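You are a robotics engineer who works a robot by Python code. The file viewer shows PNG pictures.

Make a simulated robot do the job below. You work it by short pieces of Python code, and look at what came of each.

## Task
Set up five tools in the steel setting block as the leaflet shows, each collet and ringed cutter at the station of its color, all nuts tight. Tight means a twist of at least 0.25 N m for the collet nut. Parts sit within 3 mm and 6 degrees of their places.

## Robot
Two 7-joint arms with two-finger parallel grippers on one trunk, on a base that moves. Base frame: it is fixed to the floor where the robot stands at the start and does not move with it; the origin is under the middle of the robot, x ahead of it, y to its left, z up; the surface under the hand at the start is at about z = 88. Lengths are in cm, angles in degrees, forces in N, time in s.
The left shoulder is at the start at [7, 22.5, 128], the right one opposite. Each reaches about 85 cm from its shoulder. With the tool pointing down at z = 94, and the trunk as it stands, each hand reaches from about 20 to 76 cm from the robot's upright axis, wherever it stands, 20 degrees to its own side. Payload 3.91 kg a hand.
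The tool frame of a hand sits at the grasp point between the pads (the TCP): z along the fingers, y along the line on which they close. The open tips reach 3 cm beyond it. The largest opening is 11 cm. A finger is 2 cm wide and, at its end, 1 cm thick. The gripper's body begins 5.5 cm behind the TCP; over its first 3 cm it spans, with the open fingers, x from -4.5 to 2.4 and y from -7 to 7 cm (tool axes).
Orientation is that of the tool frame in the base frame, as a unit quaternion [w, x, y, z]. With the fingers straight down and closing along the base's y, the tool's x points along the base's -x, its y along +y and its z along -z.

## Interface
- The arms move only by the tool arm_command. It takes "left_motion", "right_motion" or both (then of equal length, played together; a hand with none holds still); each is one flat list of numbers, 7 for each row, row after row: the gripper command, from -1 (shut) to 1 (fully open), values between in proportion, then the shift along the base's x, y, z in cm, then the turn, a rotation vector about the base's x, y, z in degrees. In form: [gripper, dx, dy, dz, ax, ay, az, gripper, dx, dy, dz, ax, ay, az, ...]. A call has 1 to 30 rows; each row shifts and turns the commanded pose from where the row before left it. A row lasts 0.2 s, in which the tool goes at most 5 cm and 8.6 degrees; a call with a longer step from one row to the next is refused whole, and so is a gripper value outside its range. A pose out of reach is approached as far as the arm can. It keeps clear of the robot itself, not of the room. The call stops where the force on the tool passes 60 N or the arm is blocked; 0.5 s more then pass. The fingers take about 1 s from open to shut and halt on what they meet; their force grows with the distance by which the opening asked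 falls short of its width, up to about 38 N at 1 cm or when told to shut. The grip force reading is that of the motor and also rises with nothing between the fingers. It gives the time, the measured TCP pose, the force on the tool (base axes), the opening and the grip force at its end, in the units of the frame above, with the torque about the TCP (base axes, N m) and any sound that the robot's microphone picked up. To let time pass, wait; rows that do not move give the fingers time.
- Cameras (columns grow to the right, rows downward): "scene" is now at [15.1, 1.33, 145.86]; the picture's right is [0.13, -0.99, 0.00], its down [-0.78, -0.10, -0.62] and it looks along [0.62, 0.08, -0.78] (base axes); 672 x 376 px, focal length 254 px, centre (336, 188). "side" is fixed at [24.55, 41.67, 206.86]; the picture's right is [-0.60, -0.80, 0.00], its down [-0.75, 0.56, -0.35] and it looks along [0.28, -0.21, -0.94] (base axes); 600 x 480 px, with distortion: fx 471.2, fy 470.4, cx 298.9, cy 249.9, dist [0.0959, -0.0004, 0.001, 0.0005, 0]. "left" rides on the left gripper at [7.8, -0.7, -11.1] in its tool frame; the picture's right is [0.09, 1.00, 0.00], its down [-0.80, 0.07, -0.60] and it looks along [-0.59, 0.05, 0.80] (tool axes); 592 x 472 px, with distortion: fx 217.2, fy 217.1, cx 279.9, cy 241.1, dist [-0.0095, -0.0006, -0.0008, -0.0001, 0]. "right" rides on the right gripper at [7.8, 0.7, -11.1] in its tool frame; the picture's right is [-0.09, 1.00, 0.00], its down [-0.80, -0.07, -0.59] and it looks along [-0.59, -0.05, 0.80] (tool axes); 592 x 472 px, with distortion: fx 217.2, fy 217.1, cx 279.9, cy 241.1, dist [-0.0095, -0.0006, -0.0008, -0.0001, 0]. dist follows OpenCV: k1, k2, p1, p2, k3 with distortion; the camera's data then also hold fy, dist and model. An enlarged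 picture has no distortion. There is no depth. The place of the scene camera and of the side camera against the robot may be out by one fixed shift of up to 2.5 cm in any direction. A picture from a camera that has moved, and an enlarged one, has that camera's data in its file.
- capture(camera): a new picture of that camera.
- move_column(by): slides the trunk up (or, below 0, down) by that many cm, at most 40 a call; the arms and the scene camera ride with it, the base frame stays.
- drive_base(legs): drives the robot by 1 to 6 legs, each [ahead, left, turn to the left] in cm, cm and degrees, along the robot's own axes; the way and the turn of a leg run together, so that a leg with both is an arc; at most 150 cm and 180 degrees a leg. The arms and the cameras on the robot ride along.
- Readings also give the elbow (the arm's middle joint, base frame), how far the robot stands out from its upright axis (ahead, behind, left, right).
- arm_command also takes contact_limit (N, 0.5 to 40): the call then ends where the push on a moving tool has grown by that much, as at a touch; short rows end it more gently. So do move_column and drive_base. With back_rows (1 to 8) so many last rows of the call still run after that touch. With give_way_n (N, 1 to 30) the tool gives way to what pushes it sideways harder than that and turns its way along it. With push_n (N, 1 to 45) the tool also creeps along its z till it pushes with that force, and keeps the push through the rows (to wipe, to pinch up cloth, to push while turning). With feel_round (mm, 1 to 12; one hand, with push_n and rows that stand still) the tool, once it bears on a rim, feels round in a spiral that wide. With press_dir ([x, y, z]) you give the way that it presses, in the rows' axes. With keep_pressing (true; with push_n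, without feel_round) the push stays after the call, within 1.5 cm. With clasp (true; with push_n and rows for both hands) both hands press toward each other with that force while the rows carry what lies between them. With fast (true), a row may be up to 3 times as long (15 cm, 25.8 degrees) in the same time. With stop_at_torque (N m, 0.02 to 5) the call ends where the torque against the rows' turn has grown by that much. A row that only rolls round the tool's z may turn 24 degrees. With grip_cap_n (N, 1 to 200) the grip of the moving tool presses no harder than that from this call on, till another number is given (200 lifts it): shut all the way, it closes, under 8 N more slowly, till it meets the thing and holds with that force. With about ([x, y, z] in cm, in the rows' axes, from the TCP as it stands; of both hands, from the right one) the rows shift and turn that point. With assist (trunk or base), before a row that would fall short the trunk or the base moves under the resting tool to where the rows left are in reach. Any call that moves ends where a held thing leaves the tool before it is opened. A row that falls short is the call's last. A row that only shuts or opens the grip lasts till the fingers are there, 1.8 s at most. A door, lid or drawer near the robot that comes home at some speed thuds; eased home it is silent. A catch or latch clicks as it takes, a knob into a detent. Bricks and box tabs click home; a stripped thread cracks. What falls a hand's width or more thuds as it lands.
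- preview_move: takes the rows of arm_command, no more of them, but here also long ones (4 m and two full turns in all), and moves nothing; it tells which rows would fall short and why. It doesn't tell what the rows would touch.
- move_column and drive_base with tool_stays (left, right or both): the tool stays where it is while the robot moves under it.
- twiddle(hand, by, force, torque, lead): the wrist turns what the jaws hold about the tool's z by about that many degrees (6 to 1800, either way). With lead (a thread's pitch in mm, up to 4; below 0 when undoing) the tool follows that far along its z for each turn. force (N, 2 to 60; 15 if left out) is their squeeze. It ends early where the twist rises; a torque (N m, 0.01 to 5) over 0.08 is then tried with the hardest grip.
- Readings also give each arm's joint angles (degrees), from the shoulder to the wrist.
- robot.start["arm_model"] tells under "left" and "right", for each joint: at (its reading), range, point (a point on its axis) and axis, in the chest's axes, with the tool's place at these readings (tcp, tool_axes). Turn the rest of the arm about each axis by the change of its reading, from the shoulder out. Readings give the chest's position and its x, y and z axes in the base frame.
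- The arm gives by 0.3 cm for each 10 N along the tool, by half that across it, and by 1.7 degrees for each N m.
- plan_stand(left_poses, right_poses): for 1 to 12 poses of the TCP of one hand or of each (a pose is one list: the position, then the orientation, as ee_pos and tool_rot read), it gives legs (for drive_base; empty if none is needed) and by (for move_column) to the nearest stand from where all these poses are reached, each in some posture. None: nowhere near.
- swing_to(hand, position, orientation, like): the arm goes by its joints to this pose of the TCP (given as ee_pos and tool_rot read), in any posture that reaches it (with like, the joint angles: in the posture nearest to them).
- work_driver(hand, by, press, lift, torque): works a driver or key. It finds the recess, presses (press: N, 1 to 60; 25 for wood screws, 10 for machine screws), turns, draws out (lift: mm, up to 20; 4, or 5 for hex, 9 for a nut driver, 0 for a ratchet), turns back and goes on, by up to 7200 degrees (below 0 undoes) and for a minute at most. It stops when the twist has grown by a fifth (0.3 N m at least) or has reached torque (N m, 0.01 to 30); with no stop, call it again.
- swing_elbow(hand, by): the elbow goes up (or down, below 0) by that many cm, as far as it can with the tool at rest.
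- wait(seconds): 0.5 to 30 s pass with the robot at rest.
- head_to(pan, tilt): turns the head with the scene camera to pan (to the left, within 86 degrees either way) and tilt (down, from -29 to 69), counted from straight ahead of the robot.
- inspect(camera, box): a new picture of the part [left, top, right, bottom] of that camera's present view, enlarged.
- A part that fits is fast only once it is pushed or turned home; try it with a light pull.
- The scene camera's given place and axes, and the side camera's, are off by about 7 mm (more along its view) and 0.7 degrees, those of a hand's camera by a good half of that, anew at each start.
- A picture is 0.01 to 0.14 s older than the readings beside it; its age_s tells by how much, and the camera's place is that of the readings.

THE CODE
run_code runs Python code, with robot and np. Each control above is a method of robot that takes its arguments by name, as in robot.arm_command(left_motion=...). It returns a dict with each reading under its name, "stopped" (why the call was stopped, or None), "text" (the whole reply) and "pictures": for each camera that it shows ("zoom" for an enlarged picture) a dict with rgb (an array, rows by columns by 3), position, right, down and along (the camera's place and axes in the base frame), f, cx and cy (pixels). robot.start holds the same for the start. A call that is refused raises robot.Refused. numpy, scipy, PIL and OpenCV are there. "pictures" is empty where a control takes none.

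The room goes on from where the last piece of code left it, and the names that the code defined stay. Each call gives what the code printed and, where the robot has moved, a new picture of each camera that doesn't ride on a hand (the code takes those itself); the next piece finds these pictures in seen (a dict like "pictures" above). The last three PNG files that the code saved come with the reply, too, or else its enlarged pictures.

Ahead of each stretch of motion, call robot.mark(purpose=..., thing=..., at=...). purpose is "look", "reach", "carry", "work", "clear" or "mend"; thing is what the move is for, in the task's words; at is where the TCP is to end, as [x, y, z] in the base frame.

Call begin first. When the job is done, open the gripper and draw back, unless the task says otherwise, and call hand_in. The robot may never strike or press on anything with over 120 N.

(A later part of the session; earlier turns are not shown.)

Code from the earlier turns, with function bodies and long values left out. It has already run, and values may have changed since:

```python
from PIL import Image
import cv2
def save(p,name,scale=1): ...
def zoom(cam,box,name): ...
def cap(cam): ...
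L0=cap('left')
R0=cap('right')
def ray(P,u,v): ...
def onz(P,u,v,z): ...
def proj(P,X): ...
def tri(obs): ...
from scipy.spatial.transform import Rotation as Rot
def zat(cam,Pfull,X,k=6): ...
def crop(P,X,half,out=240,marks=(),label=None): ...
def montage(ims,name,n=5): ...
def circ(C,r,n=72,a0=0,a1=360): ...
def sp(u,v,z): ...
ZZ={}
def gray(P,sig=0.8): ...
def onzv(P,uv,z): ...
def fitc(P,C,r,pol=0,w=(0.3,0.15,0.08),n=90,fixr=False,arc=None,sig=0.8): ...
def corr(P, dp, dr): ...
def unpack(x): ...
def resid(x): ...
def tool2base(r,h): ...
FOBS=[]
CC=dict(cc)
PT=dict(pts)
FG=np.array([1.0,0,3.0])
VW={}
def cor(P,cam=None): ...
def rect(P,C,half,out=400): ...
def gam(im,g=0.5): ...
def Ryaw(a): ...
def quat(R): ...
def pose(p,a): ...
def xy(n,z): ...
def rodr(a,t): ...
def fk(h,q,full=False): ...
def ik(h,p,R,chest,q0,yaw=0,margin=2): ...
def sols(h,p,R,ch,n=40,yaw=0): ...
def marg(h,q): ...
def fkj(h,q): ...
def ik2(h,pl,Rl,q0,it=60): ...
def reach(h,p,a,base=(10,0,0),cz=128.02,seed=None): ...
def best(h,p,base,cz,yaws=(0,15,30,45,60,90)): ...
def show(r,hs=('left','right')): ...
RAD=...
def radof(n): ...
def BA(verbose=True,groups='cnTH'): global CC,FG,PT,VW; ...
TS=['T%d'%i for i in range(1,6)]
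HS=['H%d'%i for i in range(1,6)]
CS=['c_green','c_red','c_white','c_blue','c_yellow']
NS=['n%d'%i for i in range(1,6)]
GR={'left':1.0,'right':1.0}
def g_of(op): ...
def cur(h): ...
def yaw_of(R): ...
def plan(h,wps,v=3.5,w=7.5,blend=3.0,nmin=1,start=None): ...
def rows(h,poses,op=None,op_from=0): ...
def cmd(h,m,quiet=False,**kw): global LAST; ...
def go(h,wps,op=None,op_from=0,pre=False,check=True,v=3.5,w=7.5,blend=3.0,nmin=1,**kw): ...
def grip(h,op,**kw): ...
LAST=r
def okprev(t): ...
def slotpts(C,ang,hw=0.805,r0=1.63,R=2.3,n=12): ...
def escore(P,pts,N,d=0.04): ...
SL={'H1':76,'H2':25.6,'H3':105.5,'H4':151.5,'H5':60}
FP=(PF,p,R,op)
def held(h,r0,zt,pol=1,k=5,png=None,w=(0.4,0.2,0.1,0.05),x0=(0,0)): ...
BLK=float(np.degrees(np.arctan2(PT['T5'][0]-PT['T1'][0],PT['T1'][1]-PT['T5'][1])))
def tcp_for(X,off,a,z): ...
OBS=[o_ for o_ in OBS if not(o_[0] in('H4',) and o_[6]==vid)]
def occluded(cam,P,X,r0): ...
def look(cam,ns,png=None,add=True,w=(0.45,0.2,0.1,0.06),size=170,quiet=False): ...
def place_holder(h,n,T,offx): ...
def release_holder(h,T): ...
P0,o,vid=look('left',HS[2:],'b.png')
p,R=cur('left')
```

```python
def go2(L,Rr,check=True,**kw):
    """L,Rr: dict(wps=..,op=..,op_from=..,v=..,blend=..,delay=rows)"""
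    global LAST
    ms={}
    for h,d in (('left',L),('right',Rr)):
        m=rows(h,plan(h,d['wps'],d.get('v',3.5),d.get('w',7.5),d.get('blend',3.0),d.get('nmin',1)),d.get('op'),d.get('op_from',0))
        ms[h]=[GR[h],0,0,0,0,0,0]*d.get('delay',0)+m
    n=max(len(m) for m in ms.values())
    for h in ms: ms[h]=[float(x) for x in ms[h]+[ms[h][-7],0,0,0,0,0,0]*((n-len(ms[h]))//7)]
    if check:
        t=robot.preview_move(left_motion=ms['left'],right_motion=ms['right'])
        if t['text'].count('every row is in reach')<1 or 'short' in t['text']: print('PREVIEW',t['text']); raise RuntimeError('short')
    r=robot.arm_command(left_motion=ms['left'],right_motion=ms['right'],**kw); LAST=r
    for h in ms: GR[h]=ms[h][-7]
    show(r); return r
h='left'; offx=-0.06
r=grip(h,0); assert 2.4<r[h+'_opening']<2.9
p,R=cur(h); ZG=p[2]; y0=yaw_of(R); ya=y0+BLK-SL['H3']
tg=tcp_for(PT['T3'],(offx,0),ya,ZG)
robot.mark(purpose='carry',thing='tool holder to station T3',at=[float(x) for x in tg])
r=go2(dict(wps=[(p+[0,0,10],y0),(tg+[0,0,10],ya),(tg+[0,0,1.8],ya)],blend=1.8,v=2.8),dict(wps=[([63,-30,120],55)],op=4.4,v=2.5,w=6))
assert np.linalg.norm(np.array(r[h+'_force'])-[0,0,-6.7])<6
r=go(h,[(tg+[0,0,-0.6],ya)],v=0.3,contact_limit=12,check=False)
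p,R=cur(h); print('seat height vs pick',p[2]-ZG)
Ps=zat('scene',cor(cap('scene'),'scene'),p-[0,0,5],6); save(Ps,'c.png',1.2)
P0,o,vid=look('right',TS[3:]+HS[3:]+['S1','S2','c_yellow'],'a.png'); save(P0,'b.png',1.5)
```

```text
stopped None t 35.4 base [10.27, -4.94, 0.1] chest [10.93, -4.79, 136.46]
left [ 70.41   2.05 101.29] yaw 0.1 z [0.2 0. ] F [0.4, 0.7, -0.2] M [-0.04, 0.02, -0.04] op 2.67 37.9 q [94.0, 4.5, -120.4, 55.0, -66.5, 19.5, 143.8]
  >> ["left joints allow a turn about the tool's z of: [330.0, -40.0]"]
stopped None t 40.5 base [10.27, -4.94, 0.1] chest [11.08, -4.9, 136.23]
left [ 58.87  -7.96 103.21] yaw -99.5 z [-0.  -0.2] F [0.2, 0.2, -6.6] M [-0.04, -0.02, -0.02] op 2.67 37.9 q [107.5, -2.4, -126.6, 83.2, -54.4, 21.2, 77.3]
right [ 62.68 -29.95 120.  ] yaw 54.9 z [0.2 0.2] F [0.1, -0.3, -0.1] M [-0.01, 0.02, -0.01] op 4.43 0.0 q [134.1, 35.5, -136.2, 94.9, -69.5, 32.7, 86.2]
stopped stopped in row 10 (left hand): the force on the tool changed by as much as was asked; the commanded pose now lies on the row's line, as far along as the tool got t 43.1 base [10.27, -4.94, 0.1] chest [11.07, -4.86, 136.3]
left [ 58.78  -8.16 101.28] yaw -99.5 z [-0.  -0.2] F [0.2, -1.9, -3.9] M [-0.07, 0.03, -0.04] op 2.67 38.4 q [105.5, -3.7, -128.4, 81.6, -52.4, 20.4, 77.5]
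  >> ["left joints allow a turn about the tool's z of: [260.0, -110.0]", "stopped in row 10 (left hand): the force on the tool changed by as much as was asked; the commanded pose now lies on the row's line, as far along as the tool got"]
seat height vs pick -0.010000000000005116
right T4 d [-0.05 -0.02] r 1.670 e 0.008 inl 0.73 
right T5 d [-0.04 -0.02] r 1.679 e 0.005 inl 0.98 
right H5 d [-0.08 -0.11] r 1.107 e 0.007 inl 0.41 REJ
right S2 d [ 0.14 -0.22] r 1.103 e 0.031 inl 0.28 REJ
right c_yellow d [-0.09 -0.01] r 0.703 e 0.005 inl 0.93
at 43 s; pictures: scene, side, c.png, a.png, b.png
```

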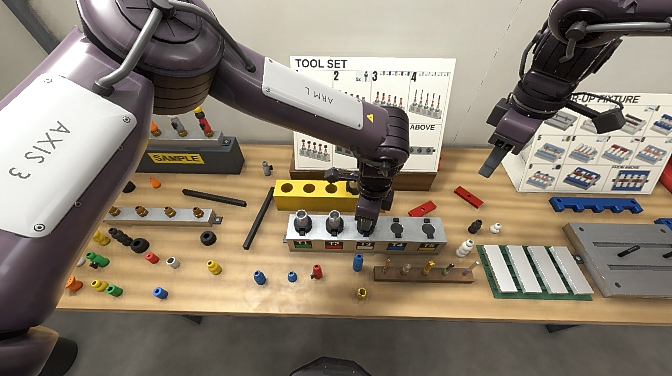

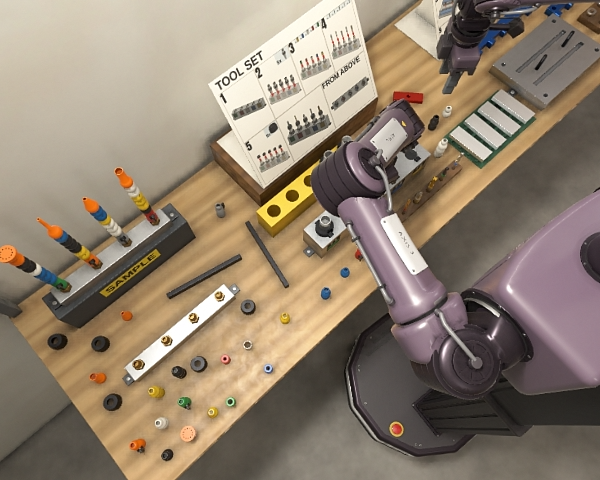

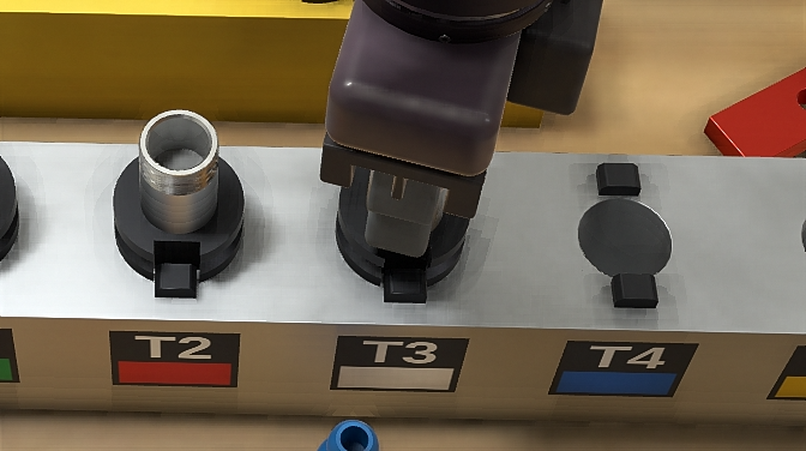

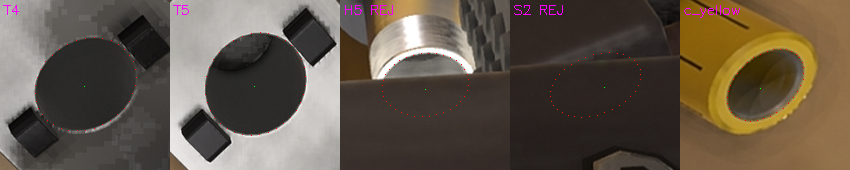

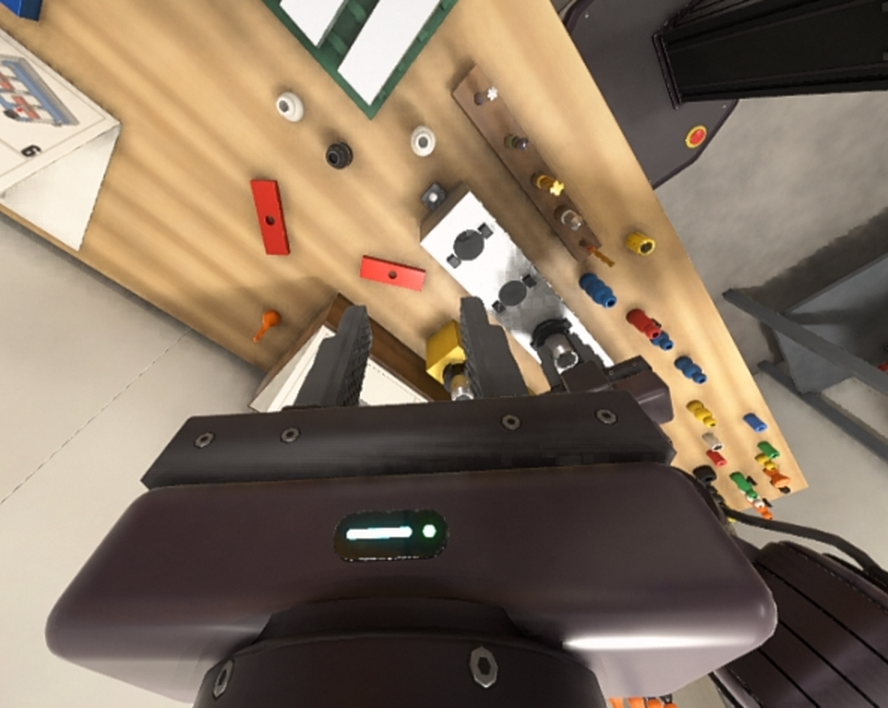

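```python
release_holder('left','T3')
P0,o,vid=look('left',['S1','S2','S3','T4','H4','H5'],'a.png')
so=BA(False,'cnTHS'); print(CC['left'],CC['right'],[ (n,PT[n]) for n in ('S1','S2','S3','T3','H4','H5')])
PF,p_,R_,op_=FP; Q=cor(PF)
C,r,e,E=fitc(Q,PT['H1'],1.115,1,w=(0.2,0.1,0.05)); print(C,r)
im=cv2.resize(gam(PF['rgb'],0.8),None,fx=1.5,fy=1.5,interpolation=cv2.INTER_CUBIC)
for dz,rr,col in ((0.1,1.02,(0,255,0)),(2.0,1.02,(255,0,0)),(2.4,1.02,(0,0,255)),(2.8,1.02,(255,0,255)),(0,1.3,(0,255,255)),(1.2,1.35,(255,255,0))):
    for u,v in proj(Q,circ(C-[0,0,dz],rr,60)): cv2.circle(im,(int(round(1.5*u+.25)),int(round(1.5*v+.25))),1,col,-1)
Image.fromarray(im).save('b.png')
ims=[]
for n,cam in (('c_yellow','scene'),('c_yellow','left'),('c_white','scene'),('n1','scene'),('n1','left'),('n2','left')):
    Q=cor(ZZ[n,cam]); X=PT[n]
    mk=[(proj(Q,circ(X-[0,0,dz],rr,40)),col) for dz,rr,col in (((0.1,1.0,(0,255,0)),(3.0,1.0,(255,0,255))) if n[0]=='c' else ((0,1.6,(0,255,0)),(2.2,2.0,(255,0,255))))]
    ims.append(crop(Q,X-[0,0,1.3],3*Q['f']/((X-Q['position'])@Q['along']),400,mk))
montage(ims,'c.png',3)
```

```text
>> ["left joints allow a turn about the tool's z of: [260.0, -110.0]"]
left S2 d [0.05 0.05] r 1.123 e 0.002 inl 1.00 
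left S3 d [0.09 0.02] r 1.117 e 0.005 inl 0.74 
left T4 d [ 0.1  -0.02] r 1.673 e 0.006 inl 0.90 
left H4 d [0.1  0.04] r 1.114 e 0.002 inl 0.80 
left H5 d [-0.03  0.25] r 1.121 e 0.012 inl 0.51 REJ
[-0.23 -0.08  1.05 -0.07 -0.02  0.18] [ 0.22  0.16 -0.25  0.36  0.05 -0.08] [('S1', array([ 57.3 ,   7.73, 101.35])), ('S2', array([ 58.11,  -0.26, 101.35])), ('S3', array([ 58.89,  -8.16, 101.35])), ('T3', array([58.87, -8.19, 95.55])), ('H4', array([ 71.03,  -4.14, 101.4 ])), ('H5', array([ 71.66, -10.52, 101.4 ]))]
[ 69.07  14.92 101.4 ] 1.1095805432524377
at 44 s; pictures: scene, side, a.png, b.png, c.png
```

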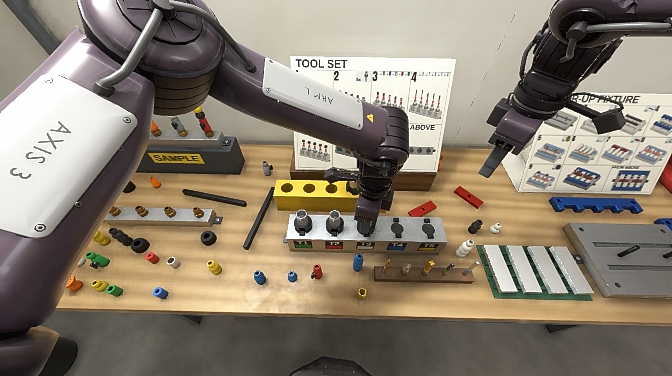

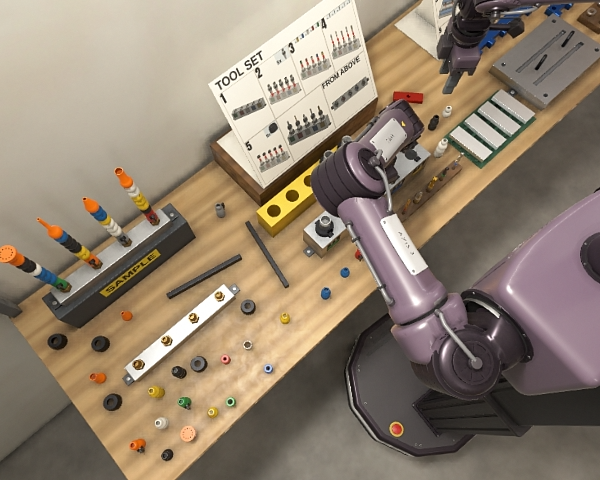

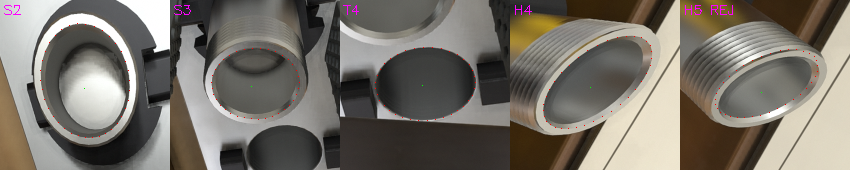

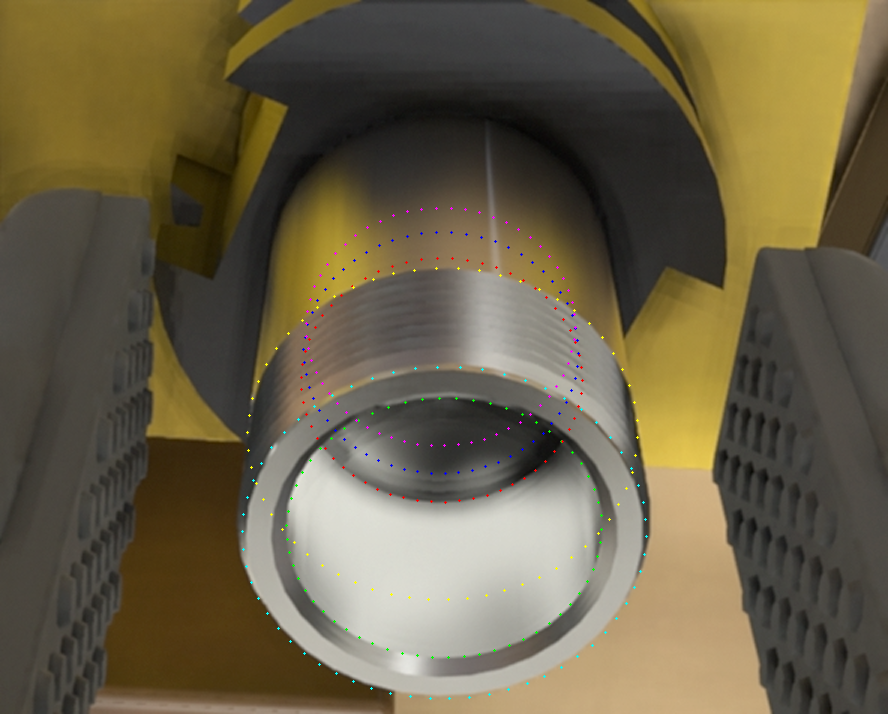

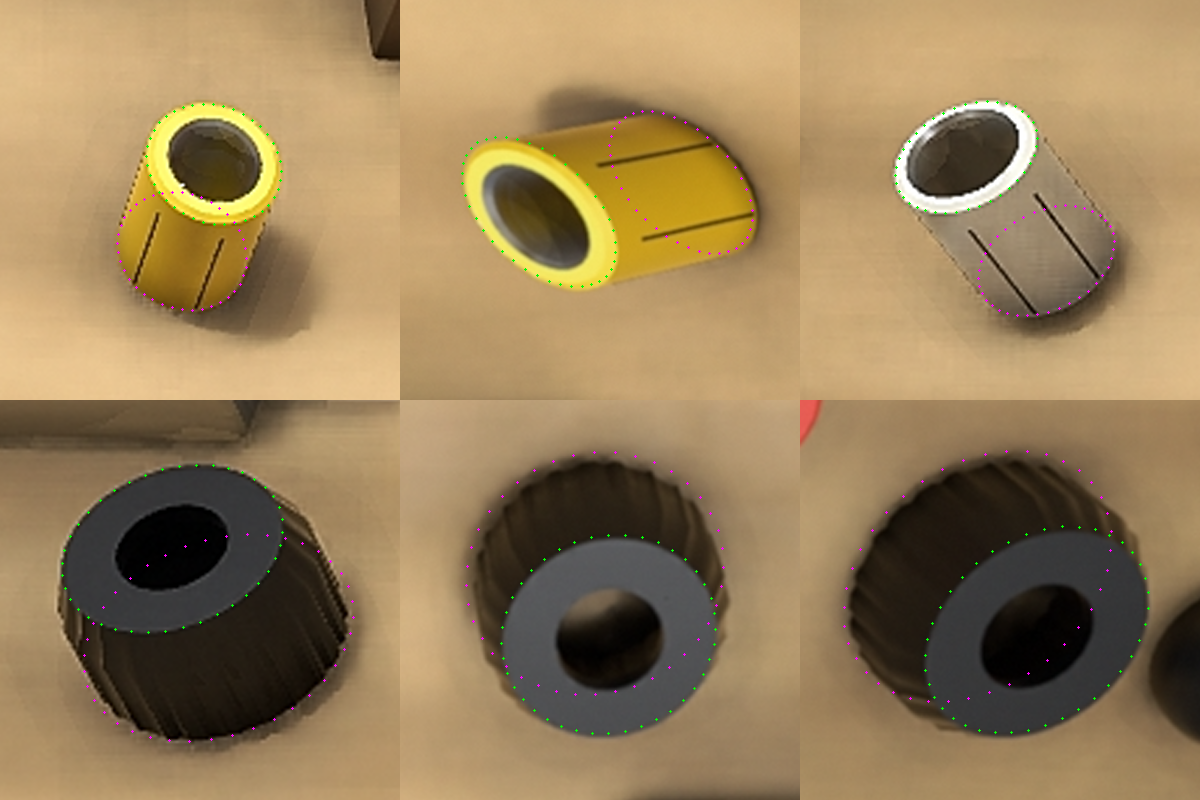

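```python
p,R=cur('left'); pr,Rr_=cur('right')
robot.mark(purpose='reach',thing='fourth tool holder (left hand draws back toward the collets)',at=[float(x) for x in xy('H5',101.35)])
r=go2(dict(wps=[(p+[0,0,8],yaw_of(R)),(xy('c_white',106),-60)],v=4,blend=3,op=3.6,op_from=3),
      dict(wps=[(xy('H5',110),66),(xy('H5',101.35),66)],v=2.6,blend=3,delay=6))
P0,o,vid=look('right',HS[3:]+['T5'],'a.png')
p,R=cur('right'); print(R.T@(o['H5'][4]-p)); P=zat('right',cor(P0),p+R@[0,0,3],6); PF=P; Q=cor(P); op=LAST['right_opening']
im=cv2.resize(gam(PF['rgb'],0.7),None,fx=2,fy=2,interpolation=cv2.INTER_CUBIC)
for sgn in (-1,1):
    for xs in (1,-1):
        u,v=proj(Q,p+R@[xs*FG[0],sgn*(op/2+FG[1]),FG[2]]); print(sgn,xs,2*u+.5,2*v+.5); cv2.circle(im,(int(round(2*u+.5)),int(round(2*v+.5))),2,(255,0,0),-1)
Image.fromarray(im).save('b.png'); FP2=(PF,p,R,op); oR=o
P0,o,vid=look('left',CS[:4]+NS[:2]+['S1','S2'],'c.png')
```

```text
stopped None t 49.4 base [10.27, -4.94, 0.1] chest [10.94, -4.52, 136.09]
left [ 45.95  40.01 105.89] yaw -60.4 z [-0.3  0.3] F [0.7, -0.4, 0.1] M [-0.01, -0.02, -0.01] op 3.59 0.0 q [93.1, 91.9, -99.7, 111.7, -84.2, -2.8, 49.3]
right [ 71.76 -10.44 101.44] yaw 65.8 z [ 0.2 -0.3] F [0.8, -0.3, 0.6] M [-0.01, 0.02, 0.02] op 4.43 0.0 q [95.3, -1.5, -127.5, 48.3, -63.3, 27.9, 79.1]
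right H5 d [-0.02 -0.02] r 1.097 e 0.005 inl 0.69 
[0.14 0.07 0.04]
-1 1 196.0573090567512 358.4550532438061
-1 -1 250.4860602606621 629.1580225459973
1 1 957.5748465608963 296.8968965008785
1 -1 960.6542767187341 575.4921288656699
left c_red d [ 0.02 -0.  ] r 0.405 e 0.002 inl 1.00 
left c_white d [ 0.02 -0.04] r 0.807 e 0.002 inl 1.00 
left c_blue d [-0.   -0.03] r 0.421 e 0.004 inl 0.84 REJ
left n1 d [ 0.08 -0.06] r 0.803 e 0.005 inl 0.49 REJ
left n2 d [0.02 0.03] r 0.818 e 0.002 inl 0.73
at 49 s; pictures: scene, side, a.png, b.png, c.png
```

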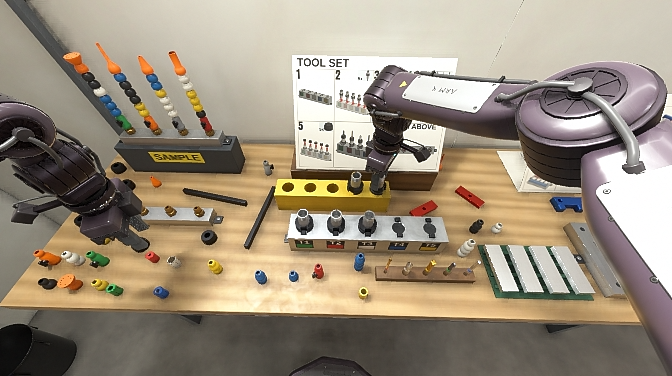

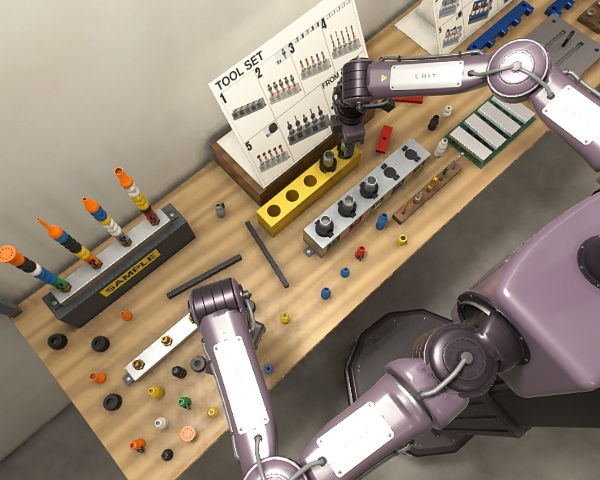

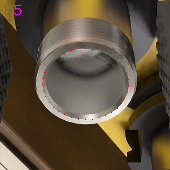

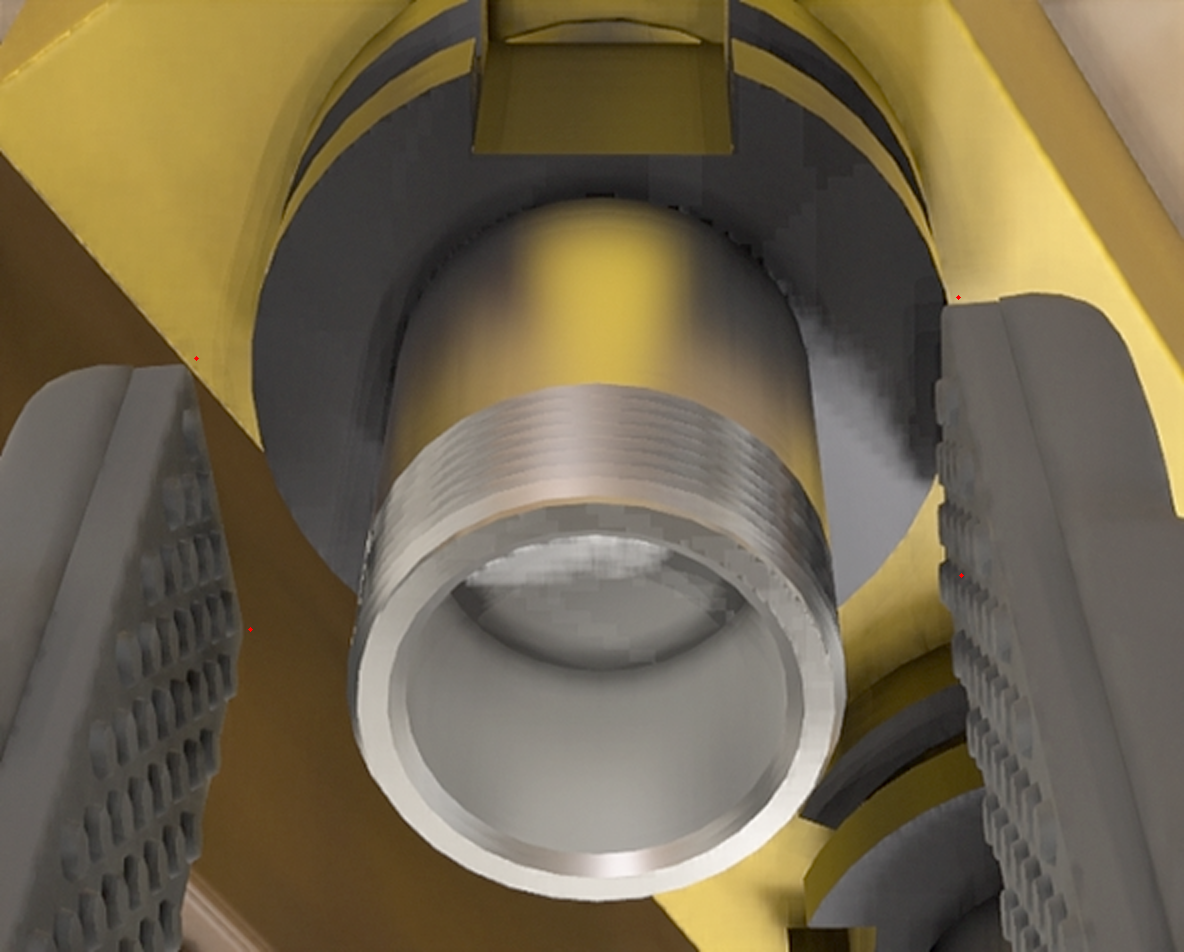

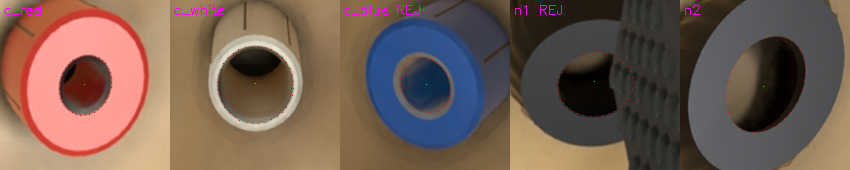

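```python
def camR(P):
    U,_,Vt=np.linalg.svd(np.stack([P['right'],P['down'],P['along']],1)); return U@Vt
np.set_printoptions(precision=3)
MOUNT={}
for h,P in (('left',L0),('right',R0)):
    p,R=tool2base(robot.start,h); print(h,R.T@(P['position']-p)); MOUNT[h]=(R.T@(P['position']-p),R.T@camR(P))
for h,(P,p,R,op) in (('left',FP),('right',FP2)):
    print(h,R.T@(P['position']-p),np.degrees(Rot.from_matrix(MOUNT[h][1].T@R.T@camR(P)).as_rotvec()))
rc=robot.capture(camera='right'); print(rc['text']); print(LAST['right_ee_pos'],LAST['right_tool_rot'])
for h in ('left','right'):
    P=cap(h); p,R=cur(h); print(h,R.T@(P['position']-p),np.degrees(Rot.from_matrix(MOUNT[h][1].T@R.T@camR(P)).as_rotvec()))
np.set_printoptions(precision=2)
```

```text
left [  7.762  -0.7   -11.084]
right [  7.86    0.732 -11.209]
left [  7.952  -0.718 -11.168] [-0.012  0.02  -0.059]
right [  7.752   0.615 -11.088] [0.039 0.121 0.066]
taken
[71.76, -10.44, 101.44] [0.0, -0.543, 0.84, -0.003]
left [  7.879  -0.641 -11.306] [-0.133 -0.003 -0.101]
right [  7.752   0.615 -11.088] [0.039 0.121 0.066]
at 49 s; pictures: none, as the robot has not moved
```

```python
def mountR(right,down,along):
    U,_,Vt=np.linalg.svd(np.stack([right,down,along],1)); return U@Vt
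ML=(Rot.from_matrix(MOUNT['left'][1])*Rot.from_rotvec(np.radians([-0.03,0,-0.04]))).as_matrix()
MR=(Rot.from_matrix(MOUNT['right'][1])*Rot.from_rotvec(np.radians([0.02,0.05,0.03]))).as_matrix()
print(ML,MR)
MOUNT={'left':(np.array([7.82,-0.69,-11.13]),ML),'right':(np.array([7.82,0.69,-11.13]),MR)}
def toolof(h,P):
    R=camR(P)@MOUNT[h][1].T; return np.array(P['position'])-R@MOUNT[h][0],R
MS=[]
def cur(h):
    p,R=toolof(h,cap(h)); p2,R2=tool2base(LAST,h)
    MS.append((h,tuple(np.round(R2.T@(p-p2),3)),tuple(np.round(np.degrees(Rot.from_matrix(R2.T@R).as_rotvec()),3))))
    return p,R
PF,p_,R_,op_=FP2
for sgn,xs,u,v in ((-1,1,189,364),(-1,-1,243,630),(1,1,942,304)):
    FOBS.append(('right',PF,(u-.5)/2,(v-.5)/2,p_,R_,op_,sgn,xs))
FOBS=[(h,P,u,v,*toolof(h,P),op,sgn,xs) for h,P,u,v,p,R,op,sgn,xs in FOBS]
SP=(0.04,0.06)
so=BA(True,'cnTHS')
print({w:np.round(VW[w],2).tolist() for w in VW if w[0] in 'lr'})
p,R=cur('right'); X=onz(cor(oR['H5'][0]),oR['H5'][1],oR['H5'][2],PT['H5'][2]); offx=(R.T@(X-p)); print(p,offx)
place_holder('right','H5','T5',offx[0])
```

```text
[[ 0.09 -0.8  -0.59]
 [ 1.    0.07  0.05]
 [ 0.   -0.6   0.8 ]] [[-0.09 -0.8  -0.59]
 [ 1.   -0.07 -0.05]
 [-0.   -0.59  0.8 ]]
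scene [0.51 0.77 0.9  0.   0.68 0.13]
side [ 0.78  0.09  0.77 -0.15  0.18  0.18]
left [-0.23 -0.09  1.11 -0.06 -0.05  0.18]
right [ 0.26  0.18 -0.28  0.39  0.   -0.1 ]
finger [0.96 0.08 2.99]
H1 [ 69.11  14.96 101.35]; H2 [ 69.75   8.6  101.36]; H3 [ 70.39   2.22 101.36]; H4 [ 71.04  -4.16 101.35]; H5 [ 71.65 -10.51 101.36]; S1 [ 57.31   7.71 101.3 ]; S2 [ 58.12  -0.27 101.31]; S3 [ 58.89  -8.18 101.31]; T1 [57.29  7.74 95.51]; T2 [58.08 -0.23 95.52]; T3 [58.88 -8.2  95.52]; T4 [ 59.68 -16.17  95.53]; T5 [ 60.47 -24.13  95.53]; c_blue [38.5  39.11 91.16]; c_green [37.7  50.34 91.15]; c_red [46.48 46.   91.16]; c_white [45.94 39.85 91.17]; c_yellow [44.23 -8.5  91.15]; n1 [53.95 34.37 90.39]; n2 [49.6  51.75 90.38]; n3 [54.46 71.93 90.38]; n4 [68.09 67.81 90.38]; n5 [74.75 75.43 90.38]; 
rms 0.21 [('T1', 'left6', 0.9), ('n2', 'start_left', 0.8), ('c_white', 'left18', 0.7), ('c_yellow', 'left2', 0.7)] fres [-0.51  1.17 -0.17  0.3   0.31 -0.36 -0.96 -0.48  0.15 -1.38  0.18 -0.11 -0.25 -1.55 -0.85  4.08 -0.74  1.87  1.19 -0.13  0.46 -8.4   0.32  0.43
  0.47  0.87 -0.25  0.26]
views {'scene13': [-0.0, 0.01, -0.0, 0.0, -0.0, -0.02], 'right15': [-0.01, 0.0, 0.02, -0.02, -0.06, 0.01], 'left16': [-0.03, 0.0, 0.0, 0.01, -0.04, 0.02], 'right17': [-0.02, -0.01, -0.0, 0.0, -0.01, -0.0], 'left18': [0.01, -0.02, 0.03, 0.0, -0.01, 0.02]}
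{'left11': [-0.02, 0.0, -0.03, 0.01, -0.03, 0.03], 'left12': [0.07, -0.04, 0.03, 0.02, 0.03, -0.0], 'left16': [-0.03, 0.0, 0.0, 0.01, -0.04, 0.02], 'left18': [0.01, -0.02, 0.03, 0.0, -0.01, 0.02], 'left2': [-0.03, 0.04, -0.06, 0.02, -0.01, -0.07], 'left4': [-0.06, -0.01, 0.01, -0.03, -0.06, 0.07], 'left5': [0.04, 0.02, -0.01, -0.01, 0.01, 0.0], 'left6': [0.06, 0.07, 0.01, -0.08, 0.06, -0.03], 'left7': [0.01, 0.01, 0.0, -0.02, 0.02, -0.01], 'left8': [0.01, -0.01, 0.02, 0.0, 0.01, 0.02], 'right15': [-0.01, 0.0, 0.02, -0.02, -0.06, 0.01], 'right17': [-0.02, -0.01, -0.0, 0.0, -0.01, -0.0], 'right3': [0.06, -0.01, -0.01, 0.02, 0.08, 0.01]}
[ 71.84 -10.4  101.4 ] [0.16 0.15 0.03]
stopped None t 50.6 base [10.26, -4.94, 0.1] chest [10.92, -4.5, 136.08]
right [ 71.77 -10.4  101.48] yaw 66.2 z [-0.1  0.1] F [-0.9, -0.6, -0.7] M [0.01, -0.03, 0.05] op 2.67 37.7 q [95.2, -1.4, -127.5, 48.1, -63.2, 28.3, 78.5]
  >> ["right joints allow a turn about the tool's z of: [110.0, -260.0]"]
stopped None t 54.1 base [10.27, -4.94, 0.1] chest [10.87, -4.73, 135.94]
right [ 60.56 -24.19 103.13] yaw 10.7 z [-0.1 -0.4] F [-0.3, 0.0, -6.9] M [-0.02, -0.01, -0.01] op 2.67 37.9 q [103.6, 36.4, -121.2, 95.4, -66.3, 8.5, 137.3]
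  >> ["right joints allow a turn about the tool's z of: [40.0, -320.0]"]
stopped stopped in row 9 (right hand): the force on the tool changed by as much as was asked; the commanded pose now lies on the row's line, as far along as the tool got t 56.6 base [10.26, -4.94, 0.1] chest [10.93, -4.6, 135.93]
right [ 60.81 -23.99 101.47] yaw 10.7 z [0.1 0.1] F [-1.7, -0.8, -3.7] M [-0.06, 0.06, 0.02] op 2.67 37.3 q [101.1, 35.9, -121.3, 93.9, -64.5, 7.2, 136.6]
  >> ["right joints allow a turn about the tool's z of: [40.0, -320.0]", "stopped in row 9 (right hand): the force on the tool changed by as much as was asked; the commanded pose now lies on the row's line, as far along as the tool got"]
seat height vs pick 0.05319143136718196
at 57 s; pictures: scene, side, c.png
```

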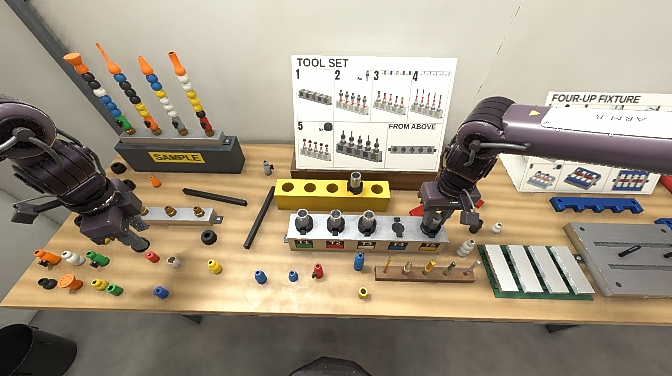

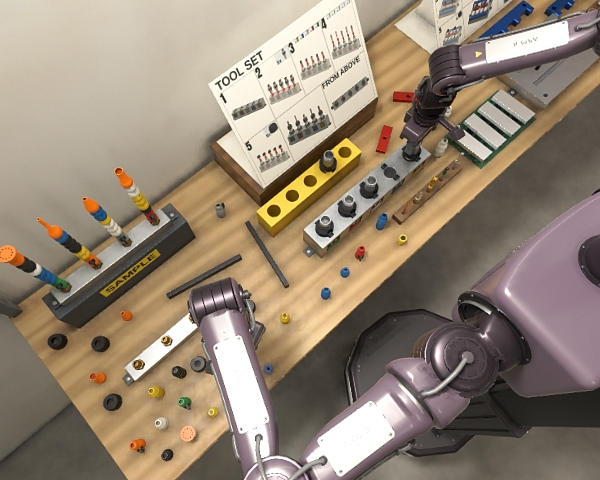

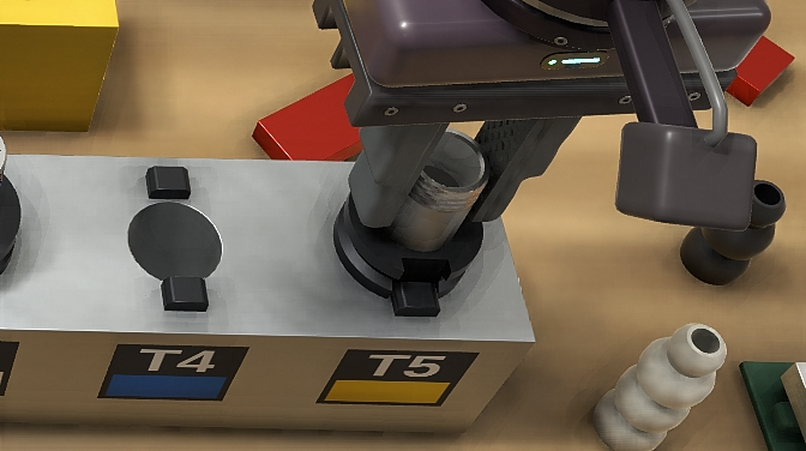

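```python
FOBS=[f for f in FOBS if not (f[0]=='left' and f[7]==1 and f[8]==-1 and f[6]<5)]
release_holder('right','T5')
P0,o,vid=look('right',['S5','T4','S3'],'a.png')
p,R=cur('right')
robot.mark(purpose='reach',thing='fifth tool holder',at=[float(x) for x in xy('H4',101.35)])
r=go('right',[(p+[0,0,6.5],yaw_of(R)),(xy('H4',108),10),(xy('H4',101.35),10)],v=3,blend=2.2)
P0,o,vid=look('right',['H4'],'b.png')
_=look('scene',['S1','S2','S3','S5','T4']); _=look('side',['S1','S2','S3','S5','T4'])
so=BA(False,'cnTHS'); print(CC['right'],[(n,PT[n]) for n in ('S1','S2','S3','S5','T5','H4')])
p,R=cur('right'); X=onz(cor(o['H4'][0]),o['H4'][1],o['H4'][2],PT['H4'][2]); offx=(R.T@(X-p)); print(p,offx)
```

```text
>> ["right joints allow a turn about the tool's z of: [40.0, -320.0]"]
right S5 d [0.19 0.09] r 1.110 e 0.008 inl 0.90 
right T4 d [0.08 0.1 ] r 1.690 e 0.003 inl 0.87 
right S3 d [0.11 0.2 ] r 1.121 e 0.002 inl 0.74 
stopped None t 61.1 base [10.27, -4.94, 0.1] chest [10.94, -4.25, 136.19]
right [ 71.04  -4.1  101.31] yaw 10.1 z [0. 0.] F [-0.5, 0.7, -0.5] M [-0.02, 0.01, -0.02] op 4.36 0.1 q [90.4, -11.8, -123.1, 35.1, -69.4, 26.8, 131.7]
  >> ["right joints allow a turn about the tool's z of: [60.0, -330.0]"]
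right H4 d [ 0.02 -0.01] r 1.103 e 0.006 inl 0.80 
scene S1 d [0.01 0.01] r 1.113 e 0.008 inl 0.92 
scene S2 d [-0.01  0.  ] r 1.114 e 0.006 inl 0.96 
scene S3 d [0.02 0.04] r 1.114 e 0.008 inl 0.93 
scene S5 d [0.08 0.  ] r 1.110 e 0.008 inl 0.92 
scene T4 d [-0.    0.01] r 1.663 e 0.010 inl 0.77 
side S1 d [0.02 0.  ] r 1.118 e 0.005 inl 0.96 
side S2 d [-0.01  0.  ] r 1.117 e 0.007 inl 0.99 
side S3 d [-0.    0.03] r 1.116 e 0.008 inl 0.91 
side S5 d [ 0.06 -0.01] r 1.115 e 0.010 inl 0.94 
side T4 d [-0.01 -0.01] r 1.665 e 0.008 inl 0.78 
[ 0.25  0.17 -0.28  0.34  0.02 -0.1 ] [('S1', array([ 57.32,   7.71, 101.34])), ('S2', array([ 58.12,  -0.26, 101.35])), ('S3', array([ 58.9 ,  -8.14, 101.35])), ('S5', array([ 60.54, -24.09, 101.35])), ('T5', array([ 60.48, -24.11,  95.56])), ('H4', array([ 71.04,  -4.15, 101.37]))]
[ 71.12  -4.19 101.29] [ 0.07  0.03 -0.07]
at 61 s; pictures: scene, side, a.png, b.png
```

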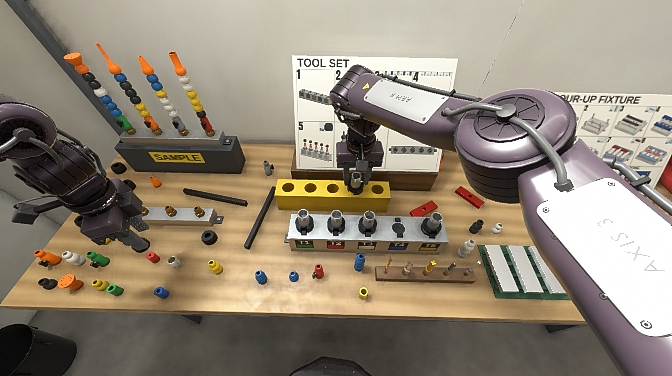

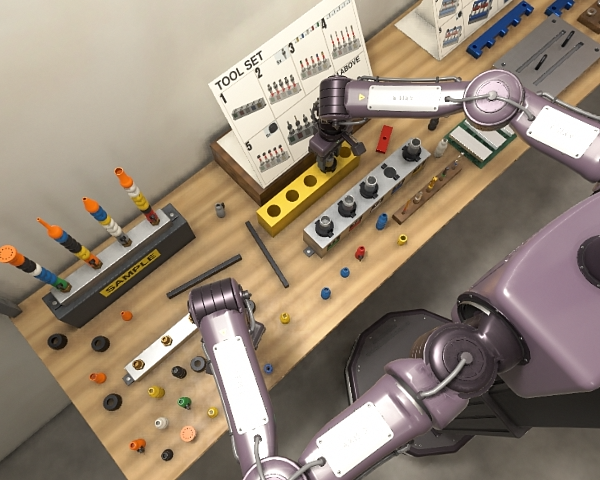

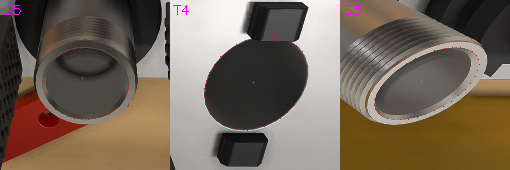

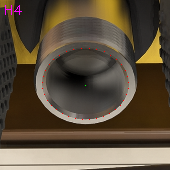

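```python
place_holder('right','H4','T4',offx[0])
```

```text
stopped None t 62.1 base [10.27, -4.94, 0.1] chest [10.92, -4.21, 136.19]
right [ 71.01  -4.14 101.33] yaw 9.6 z [0.1 0.4] F [0.3, 2.4, 1.0] M [-0.09, -0.04, 0.02] op 2.64 38.2 q [90.5, -10.9, -122.2, 36.3, -69.2, 25.8, 132.3]
  >> ["right joints allow a turn about the tool's z of: [60.0, -330.0]"]
stopped None t 65.7 base [10.27, -4.94, 0.1] chest [10.94, -4.5, 135.92]
right [ 59.63 -16.1  103.11] yaw 44.4 z [-0.2  0.2] F [-0.7, 0.0, -6.4] M [-0.02, 0.01, -0.01] op 2.64 38.0 q [105.1, 23.9, -122.9, 94.8, -62.2, 11.6, 115.4]
  >> ["right joints allow a turn about the tool's z of: [60.0, -300.0]"]
stopped stopped in row 9 (right hand): the force on the tool changed by as much as was asked; the commanded pose now lies on the row's line, as far along as the tool got t 68.2 base [10.26, -4.94, 0.1] chest [10.98, -4.49, 135.95]
right [ 59.64 -16.05 101.3 ] yaw 44.8 z [0.2 0.1] F [-0.5, 0.0, -3.7] M [0.06, -0.03, 0.0] op 2.64 37.8 q [102.8, 23.5, -123.5, 93.7, -60.8, 9.7, 114.5]
  >> ["right joints allow a turn about the tool's z of: [60.0, -300.0]", "stopped in row 9 (right hand): the force on the tool changed by as much as was asked; the commanded pose now lies on the row's line, as far along as the tool got"]
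seat height vs pick 0.09515916646343214
at 68 s; pictures: scene, side, c.png
```

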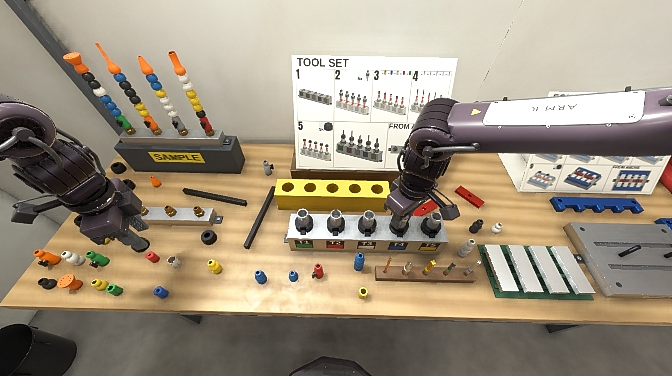

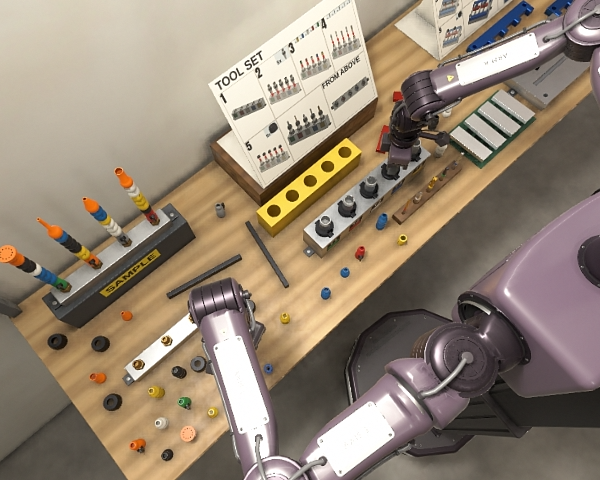

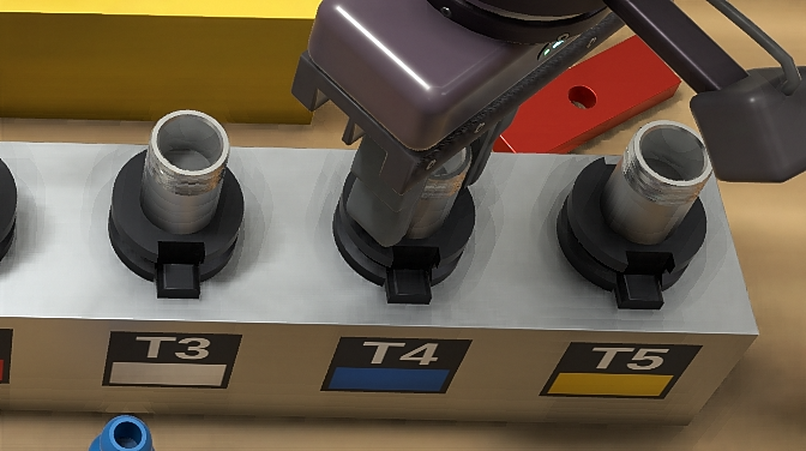

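```python
release_holder('right','T4')
SS=['S%d'%i for i in range(1,6)]
P0,o,vid=look('right',['S3','S4','S5'])
p,R=cur('right')
robot.mark(purpose='reach',thing='yellow collet',at=[float(x) for x in xy('c_yellow',93.3)])
r=go('right',[(p+[0,0,6.5],yaw_of(R)),(xy('c_yellow',106),80),(xy('c_yellow',95.5),80)],v=3,blend=3,op=3.6,op_from=3)
P0,o,vid=look('right',['c_yellow']+SS,'a.png'); save(P0,'b.png',1.5)
_=look('scene',SS,quiet=True); _=look('side',SS,quiet=True)
so=BA(False,'cnTHS'); print(CC['right'],[(n,PT[n]) for n in SS+['c_yellow']])
def seenat(o,n,z=None): return onz(cor(o[n][0]),o[n][1],o[n][2],PT[n][2] if z is None else z)
p,R=cur('right'); X=seenat(o,'c_yellow'); print(p,X,R.T@(X-p))
```

```text
>> ["right joints allow a turn about the tool's z of: [60.0, -300.0]"]
right S4 d [0. 0.] r 1.114 e 0.005 inl 0.69 
right S5 d [-0.09 -0.04] r 1.117 e 0.002 inl 1.00 
stopped None t 72.0 base [10.27, -4.94, 0.1] chest [10.87, -4.47, 136.01]
right [44.28 -8.52 95.36] yaw 79.7 z [0.1 0.1] F [-0.3, -0.3, 0.3] M [0.0, 0.01, -0.01] op 3.57 0.1 q [96.6, 12.1, -126.0, 112.3, -55.2, -6.6, 106.4]
  >> ["right joints allow a turn about the tool's z of: [70.0, -290.0]"]
right c_yellow d [0.32 0.05] r 0.681 e 0.030 inl 0.36 REJ
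[ 0.25  0.17 -0.27  0.36  0.03 -0.09] [('S1', array([ 57.32,   7.71, 101.33])), ('S2', array([ 58.12,  -0.26, 101.34])), ('S3', array([ 58.89,  -8.15, 101.34])), ('S4', array([ 59.73, -16.12, 101.35])), ('S5', array([ 60.52, -24.11, 101.35])), ('c_yellow', array([44.24, -8.5 , 91.17]))]
[44.32 -8.39 95.44] [44.57 -8.44 91.17] [ 0.01 -0.25  4.27]
at 72 s; pictures: scene, side, a.png, b.png
```

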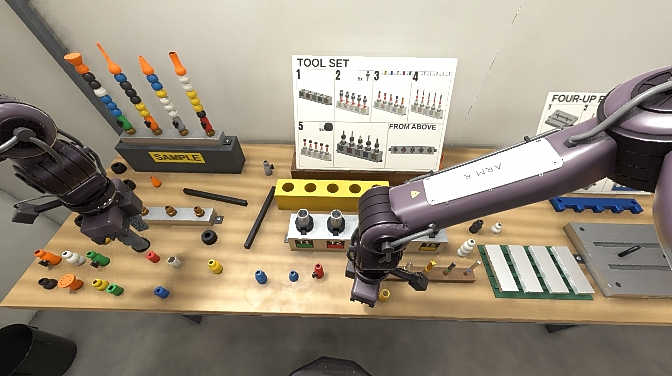

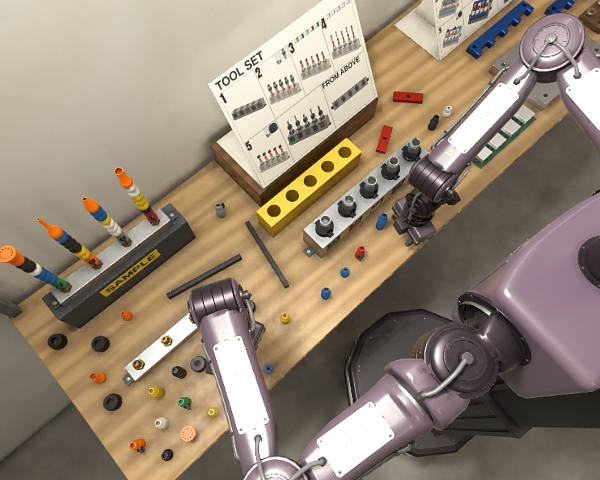

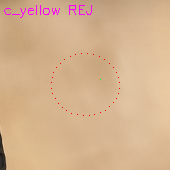

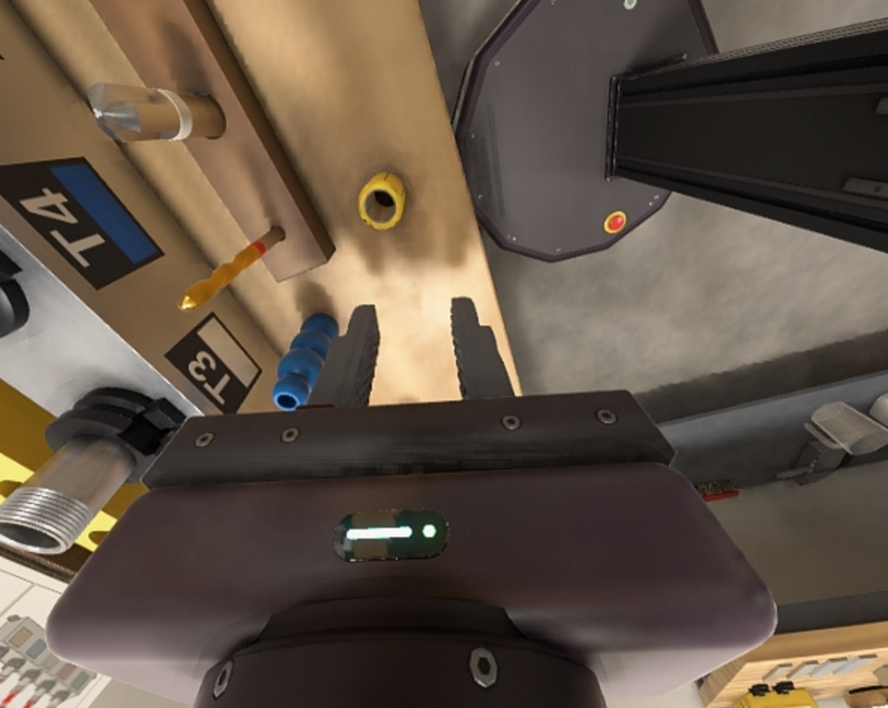

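```python
X=onz(cor(P0),381/1.5,208/1.5,91.17); print(X)
OBS=[(('c_yellow_old',)+o_[1:] if o_[0]=='c_yellow' else o_) for o_ in OBS]; PT['c_yellow_old']=PT['c_yellow'].copy(); PT['c_yellow']=X
P0,o,vid=look('right',['c_yellow','S3'],'a.png')
_=look('scene',CS+NS,'b.png'); _=look('side',CS+NS,'c.png'); _=look('left',CS+NS)
so=BA(False,'cnTHS'); print(PT['c_yellow'],seenat(o,'c_yellow'))
```

```text
[ 44.47 -13.45  91.17]
right c_yellow d [ 0.04 -0.04] r 0.681 e 0.011 inl 0.80 
scene c_green d [-0.02  0.01] r 0.601 e 0.006 inl 0.61 
scene c_red d [-0.02  0.01] r 0.397 e 0.012 inl 0.76 
scene c_white d [-0.02  0.01] r 0.802 e 0.008 inl 0.88 
scene c_blue d [-0.04 -0.07] r 0.422 e 0.008 inl 0.96 REJ
scene c_yellow d [-0.06 -0.14] r 0.698 e 0.011 inl 0.90 
scene n1 d [-0.01  0.  ] r 0.807 e 0.008 inl 0.84 
scene n2 d [ 0.22 -0.14] r 0.803 e 0.039 inl 0.20 REJ
scene n3 d [-0.02  0.04] r 0.805 e 0.015 inl 0.47 REJ
scene n4 d [-0.01  0.03] r 0.810 e 0.020 inl 0.34 REJ
scene n5 d [-0.01  0.03] r 0.812 e 0.015 inl 0.61 
side c_green d [-0.09 -0.27] r 0.592 e 0.030 inl 0.30 REJ
side c_red d [0.13 0.45] r 0.465 e 0.017 inl 0.34 REJ
side c_white d [-0.02 -0.12] r 0.866 e 0.027 inl 0.24 REJ
side c_blue d [ 0.01 -0.  ] r 0.433 e 0.010 inl 0.49 REJ
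side c_yellow d [ 0.55 -0.03] r 0.670 e 0.027 inl 0.20 REJ
side n1 d [ 0.23 -0.1 ] r 0.821 e 0.027 inl 0.24 REJ
side n2 d [ 0. -0.] r 0.816 e 0.009 inl 0.66 
side n3 d [-0.    0.01] r 0.813 e 0.005 inl 0.59 
side n4 d [0.01 0.  ] r 0.801 e 0.013 inl 0.51 REJ
side n5 d [0.   0.01] r 0.812 e 0.009 inl 0.59 
left c_red d [0. 0.] r 0.405 e 0.002 inl 1.00 
left c_white d [ 0.   -0.01] r 0.804 e 0.002 inl 1.00 
left c_blue d [-0.01 -0.01] r 0.420 e 0.005 inl 0.83 REJ
left n1 d [ 0.05 -0.04] r 0.808 e 0.005 inl 0.52 REJ
left n2 d [0.   0.01] r 0.816 e 0.002 inl 0.72 
[ 44.47 -13.52  91.2 ] [ 44.5 -13.5  91.2]
at 72 s; pictures: a.png, b.png, c.png
```

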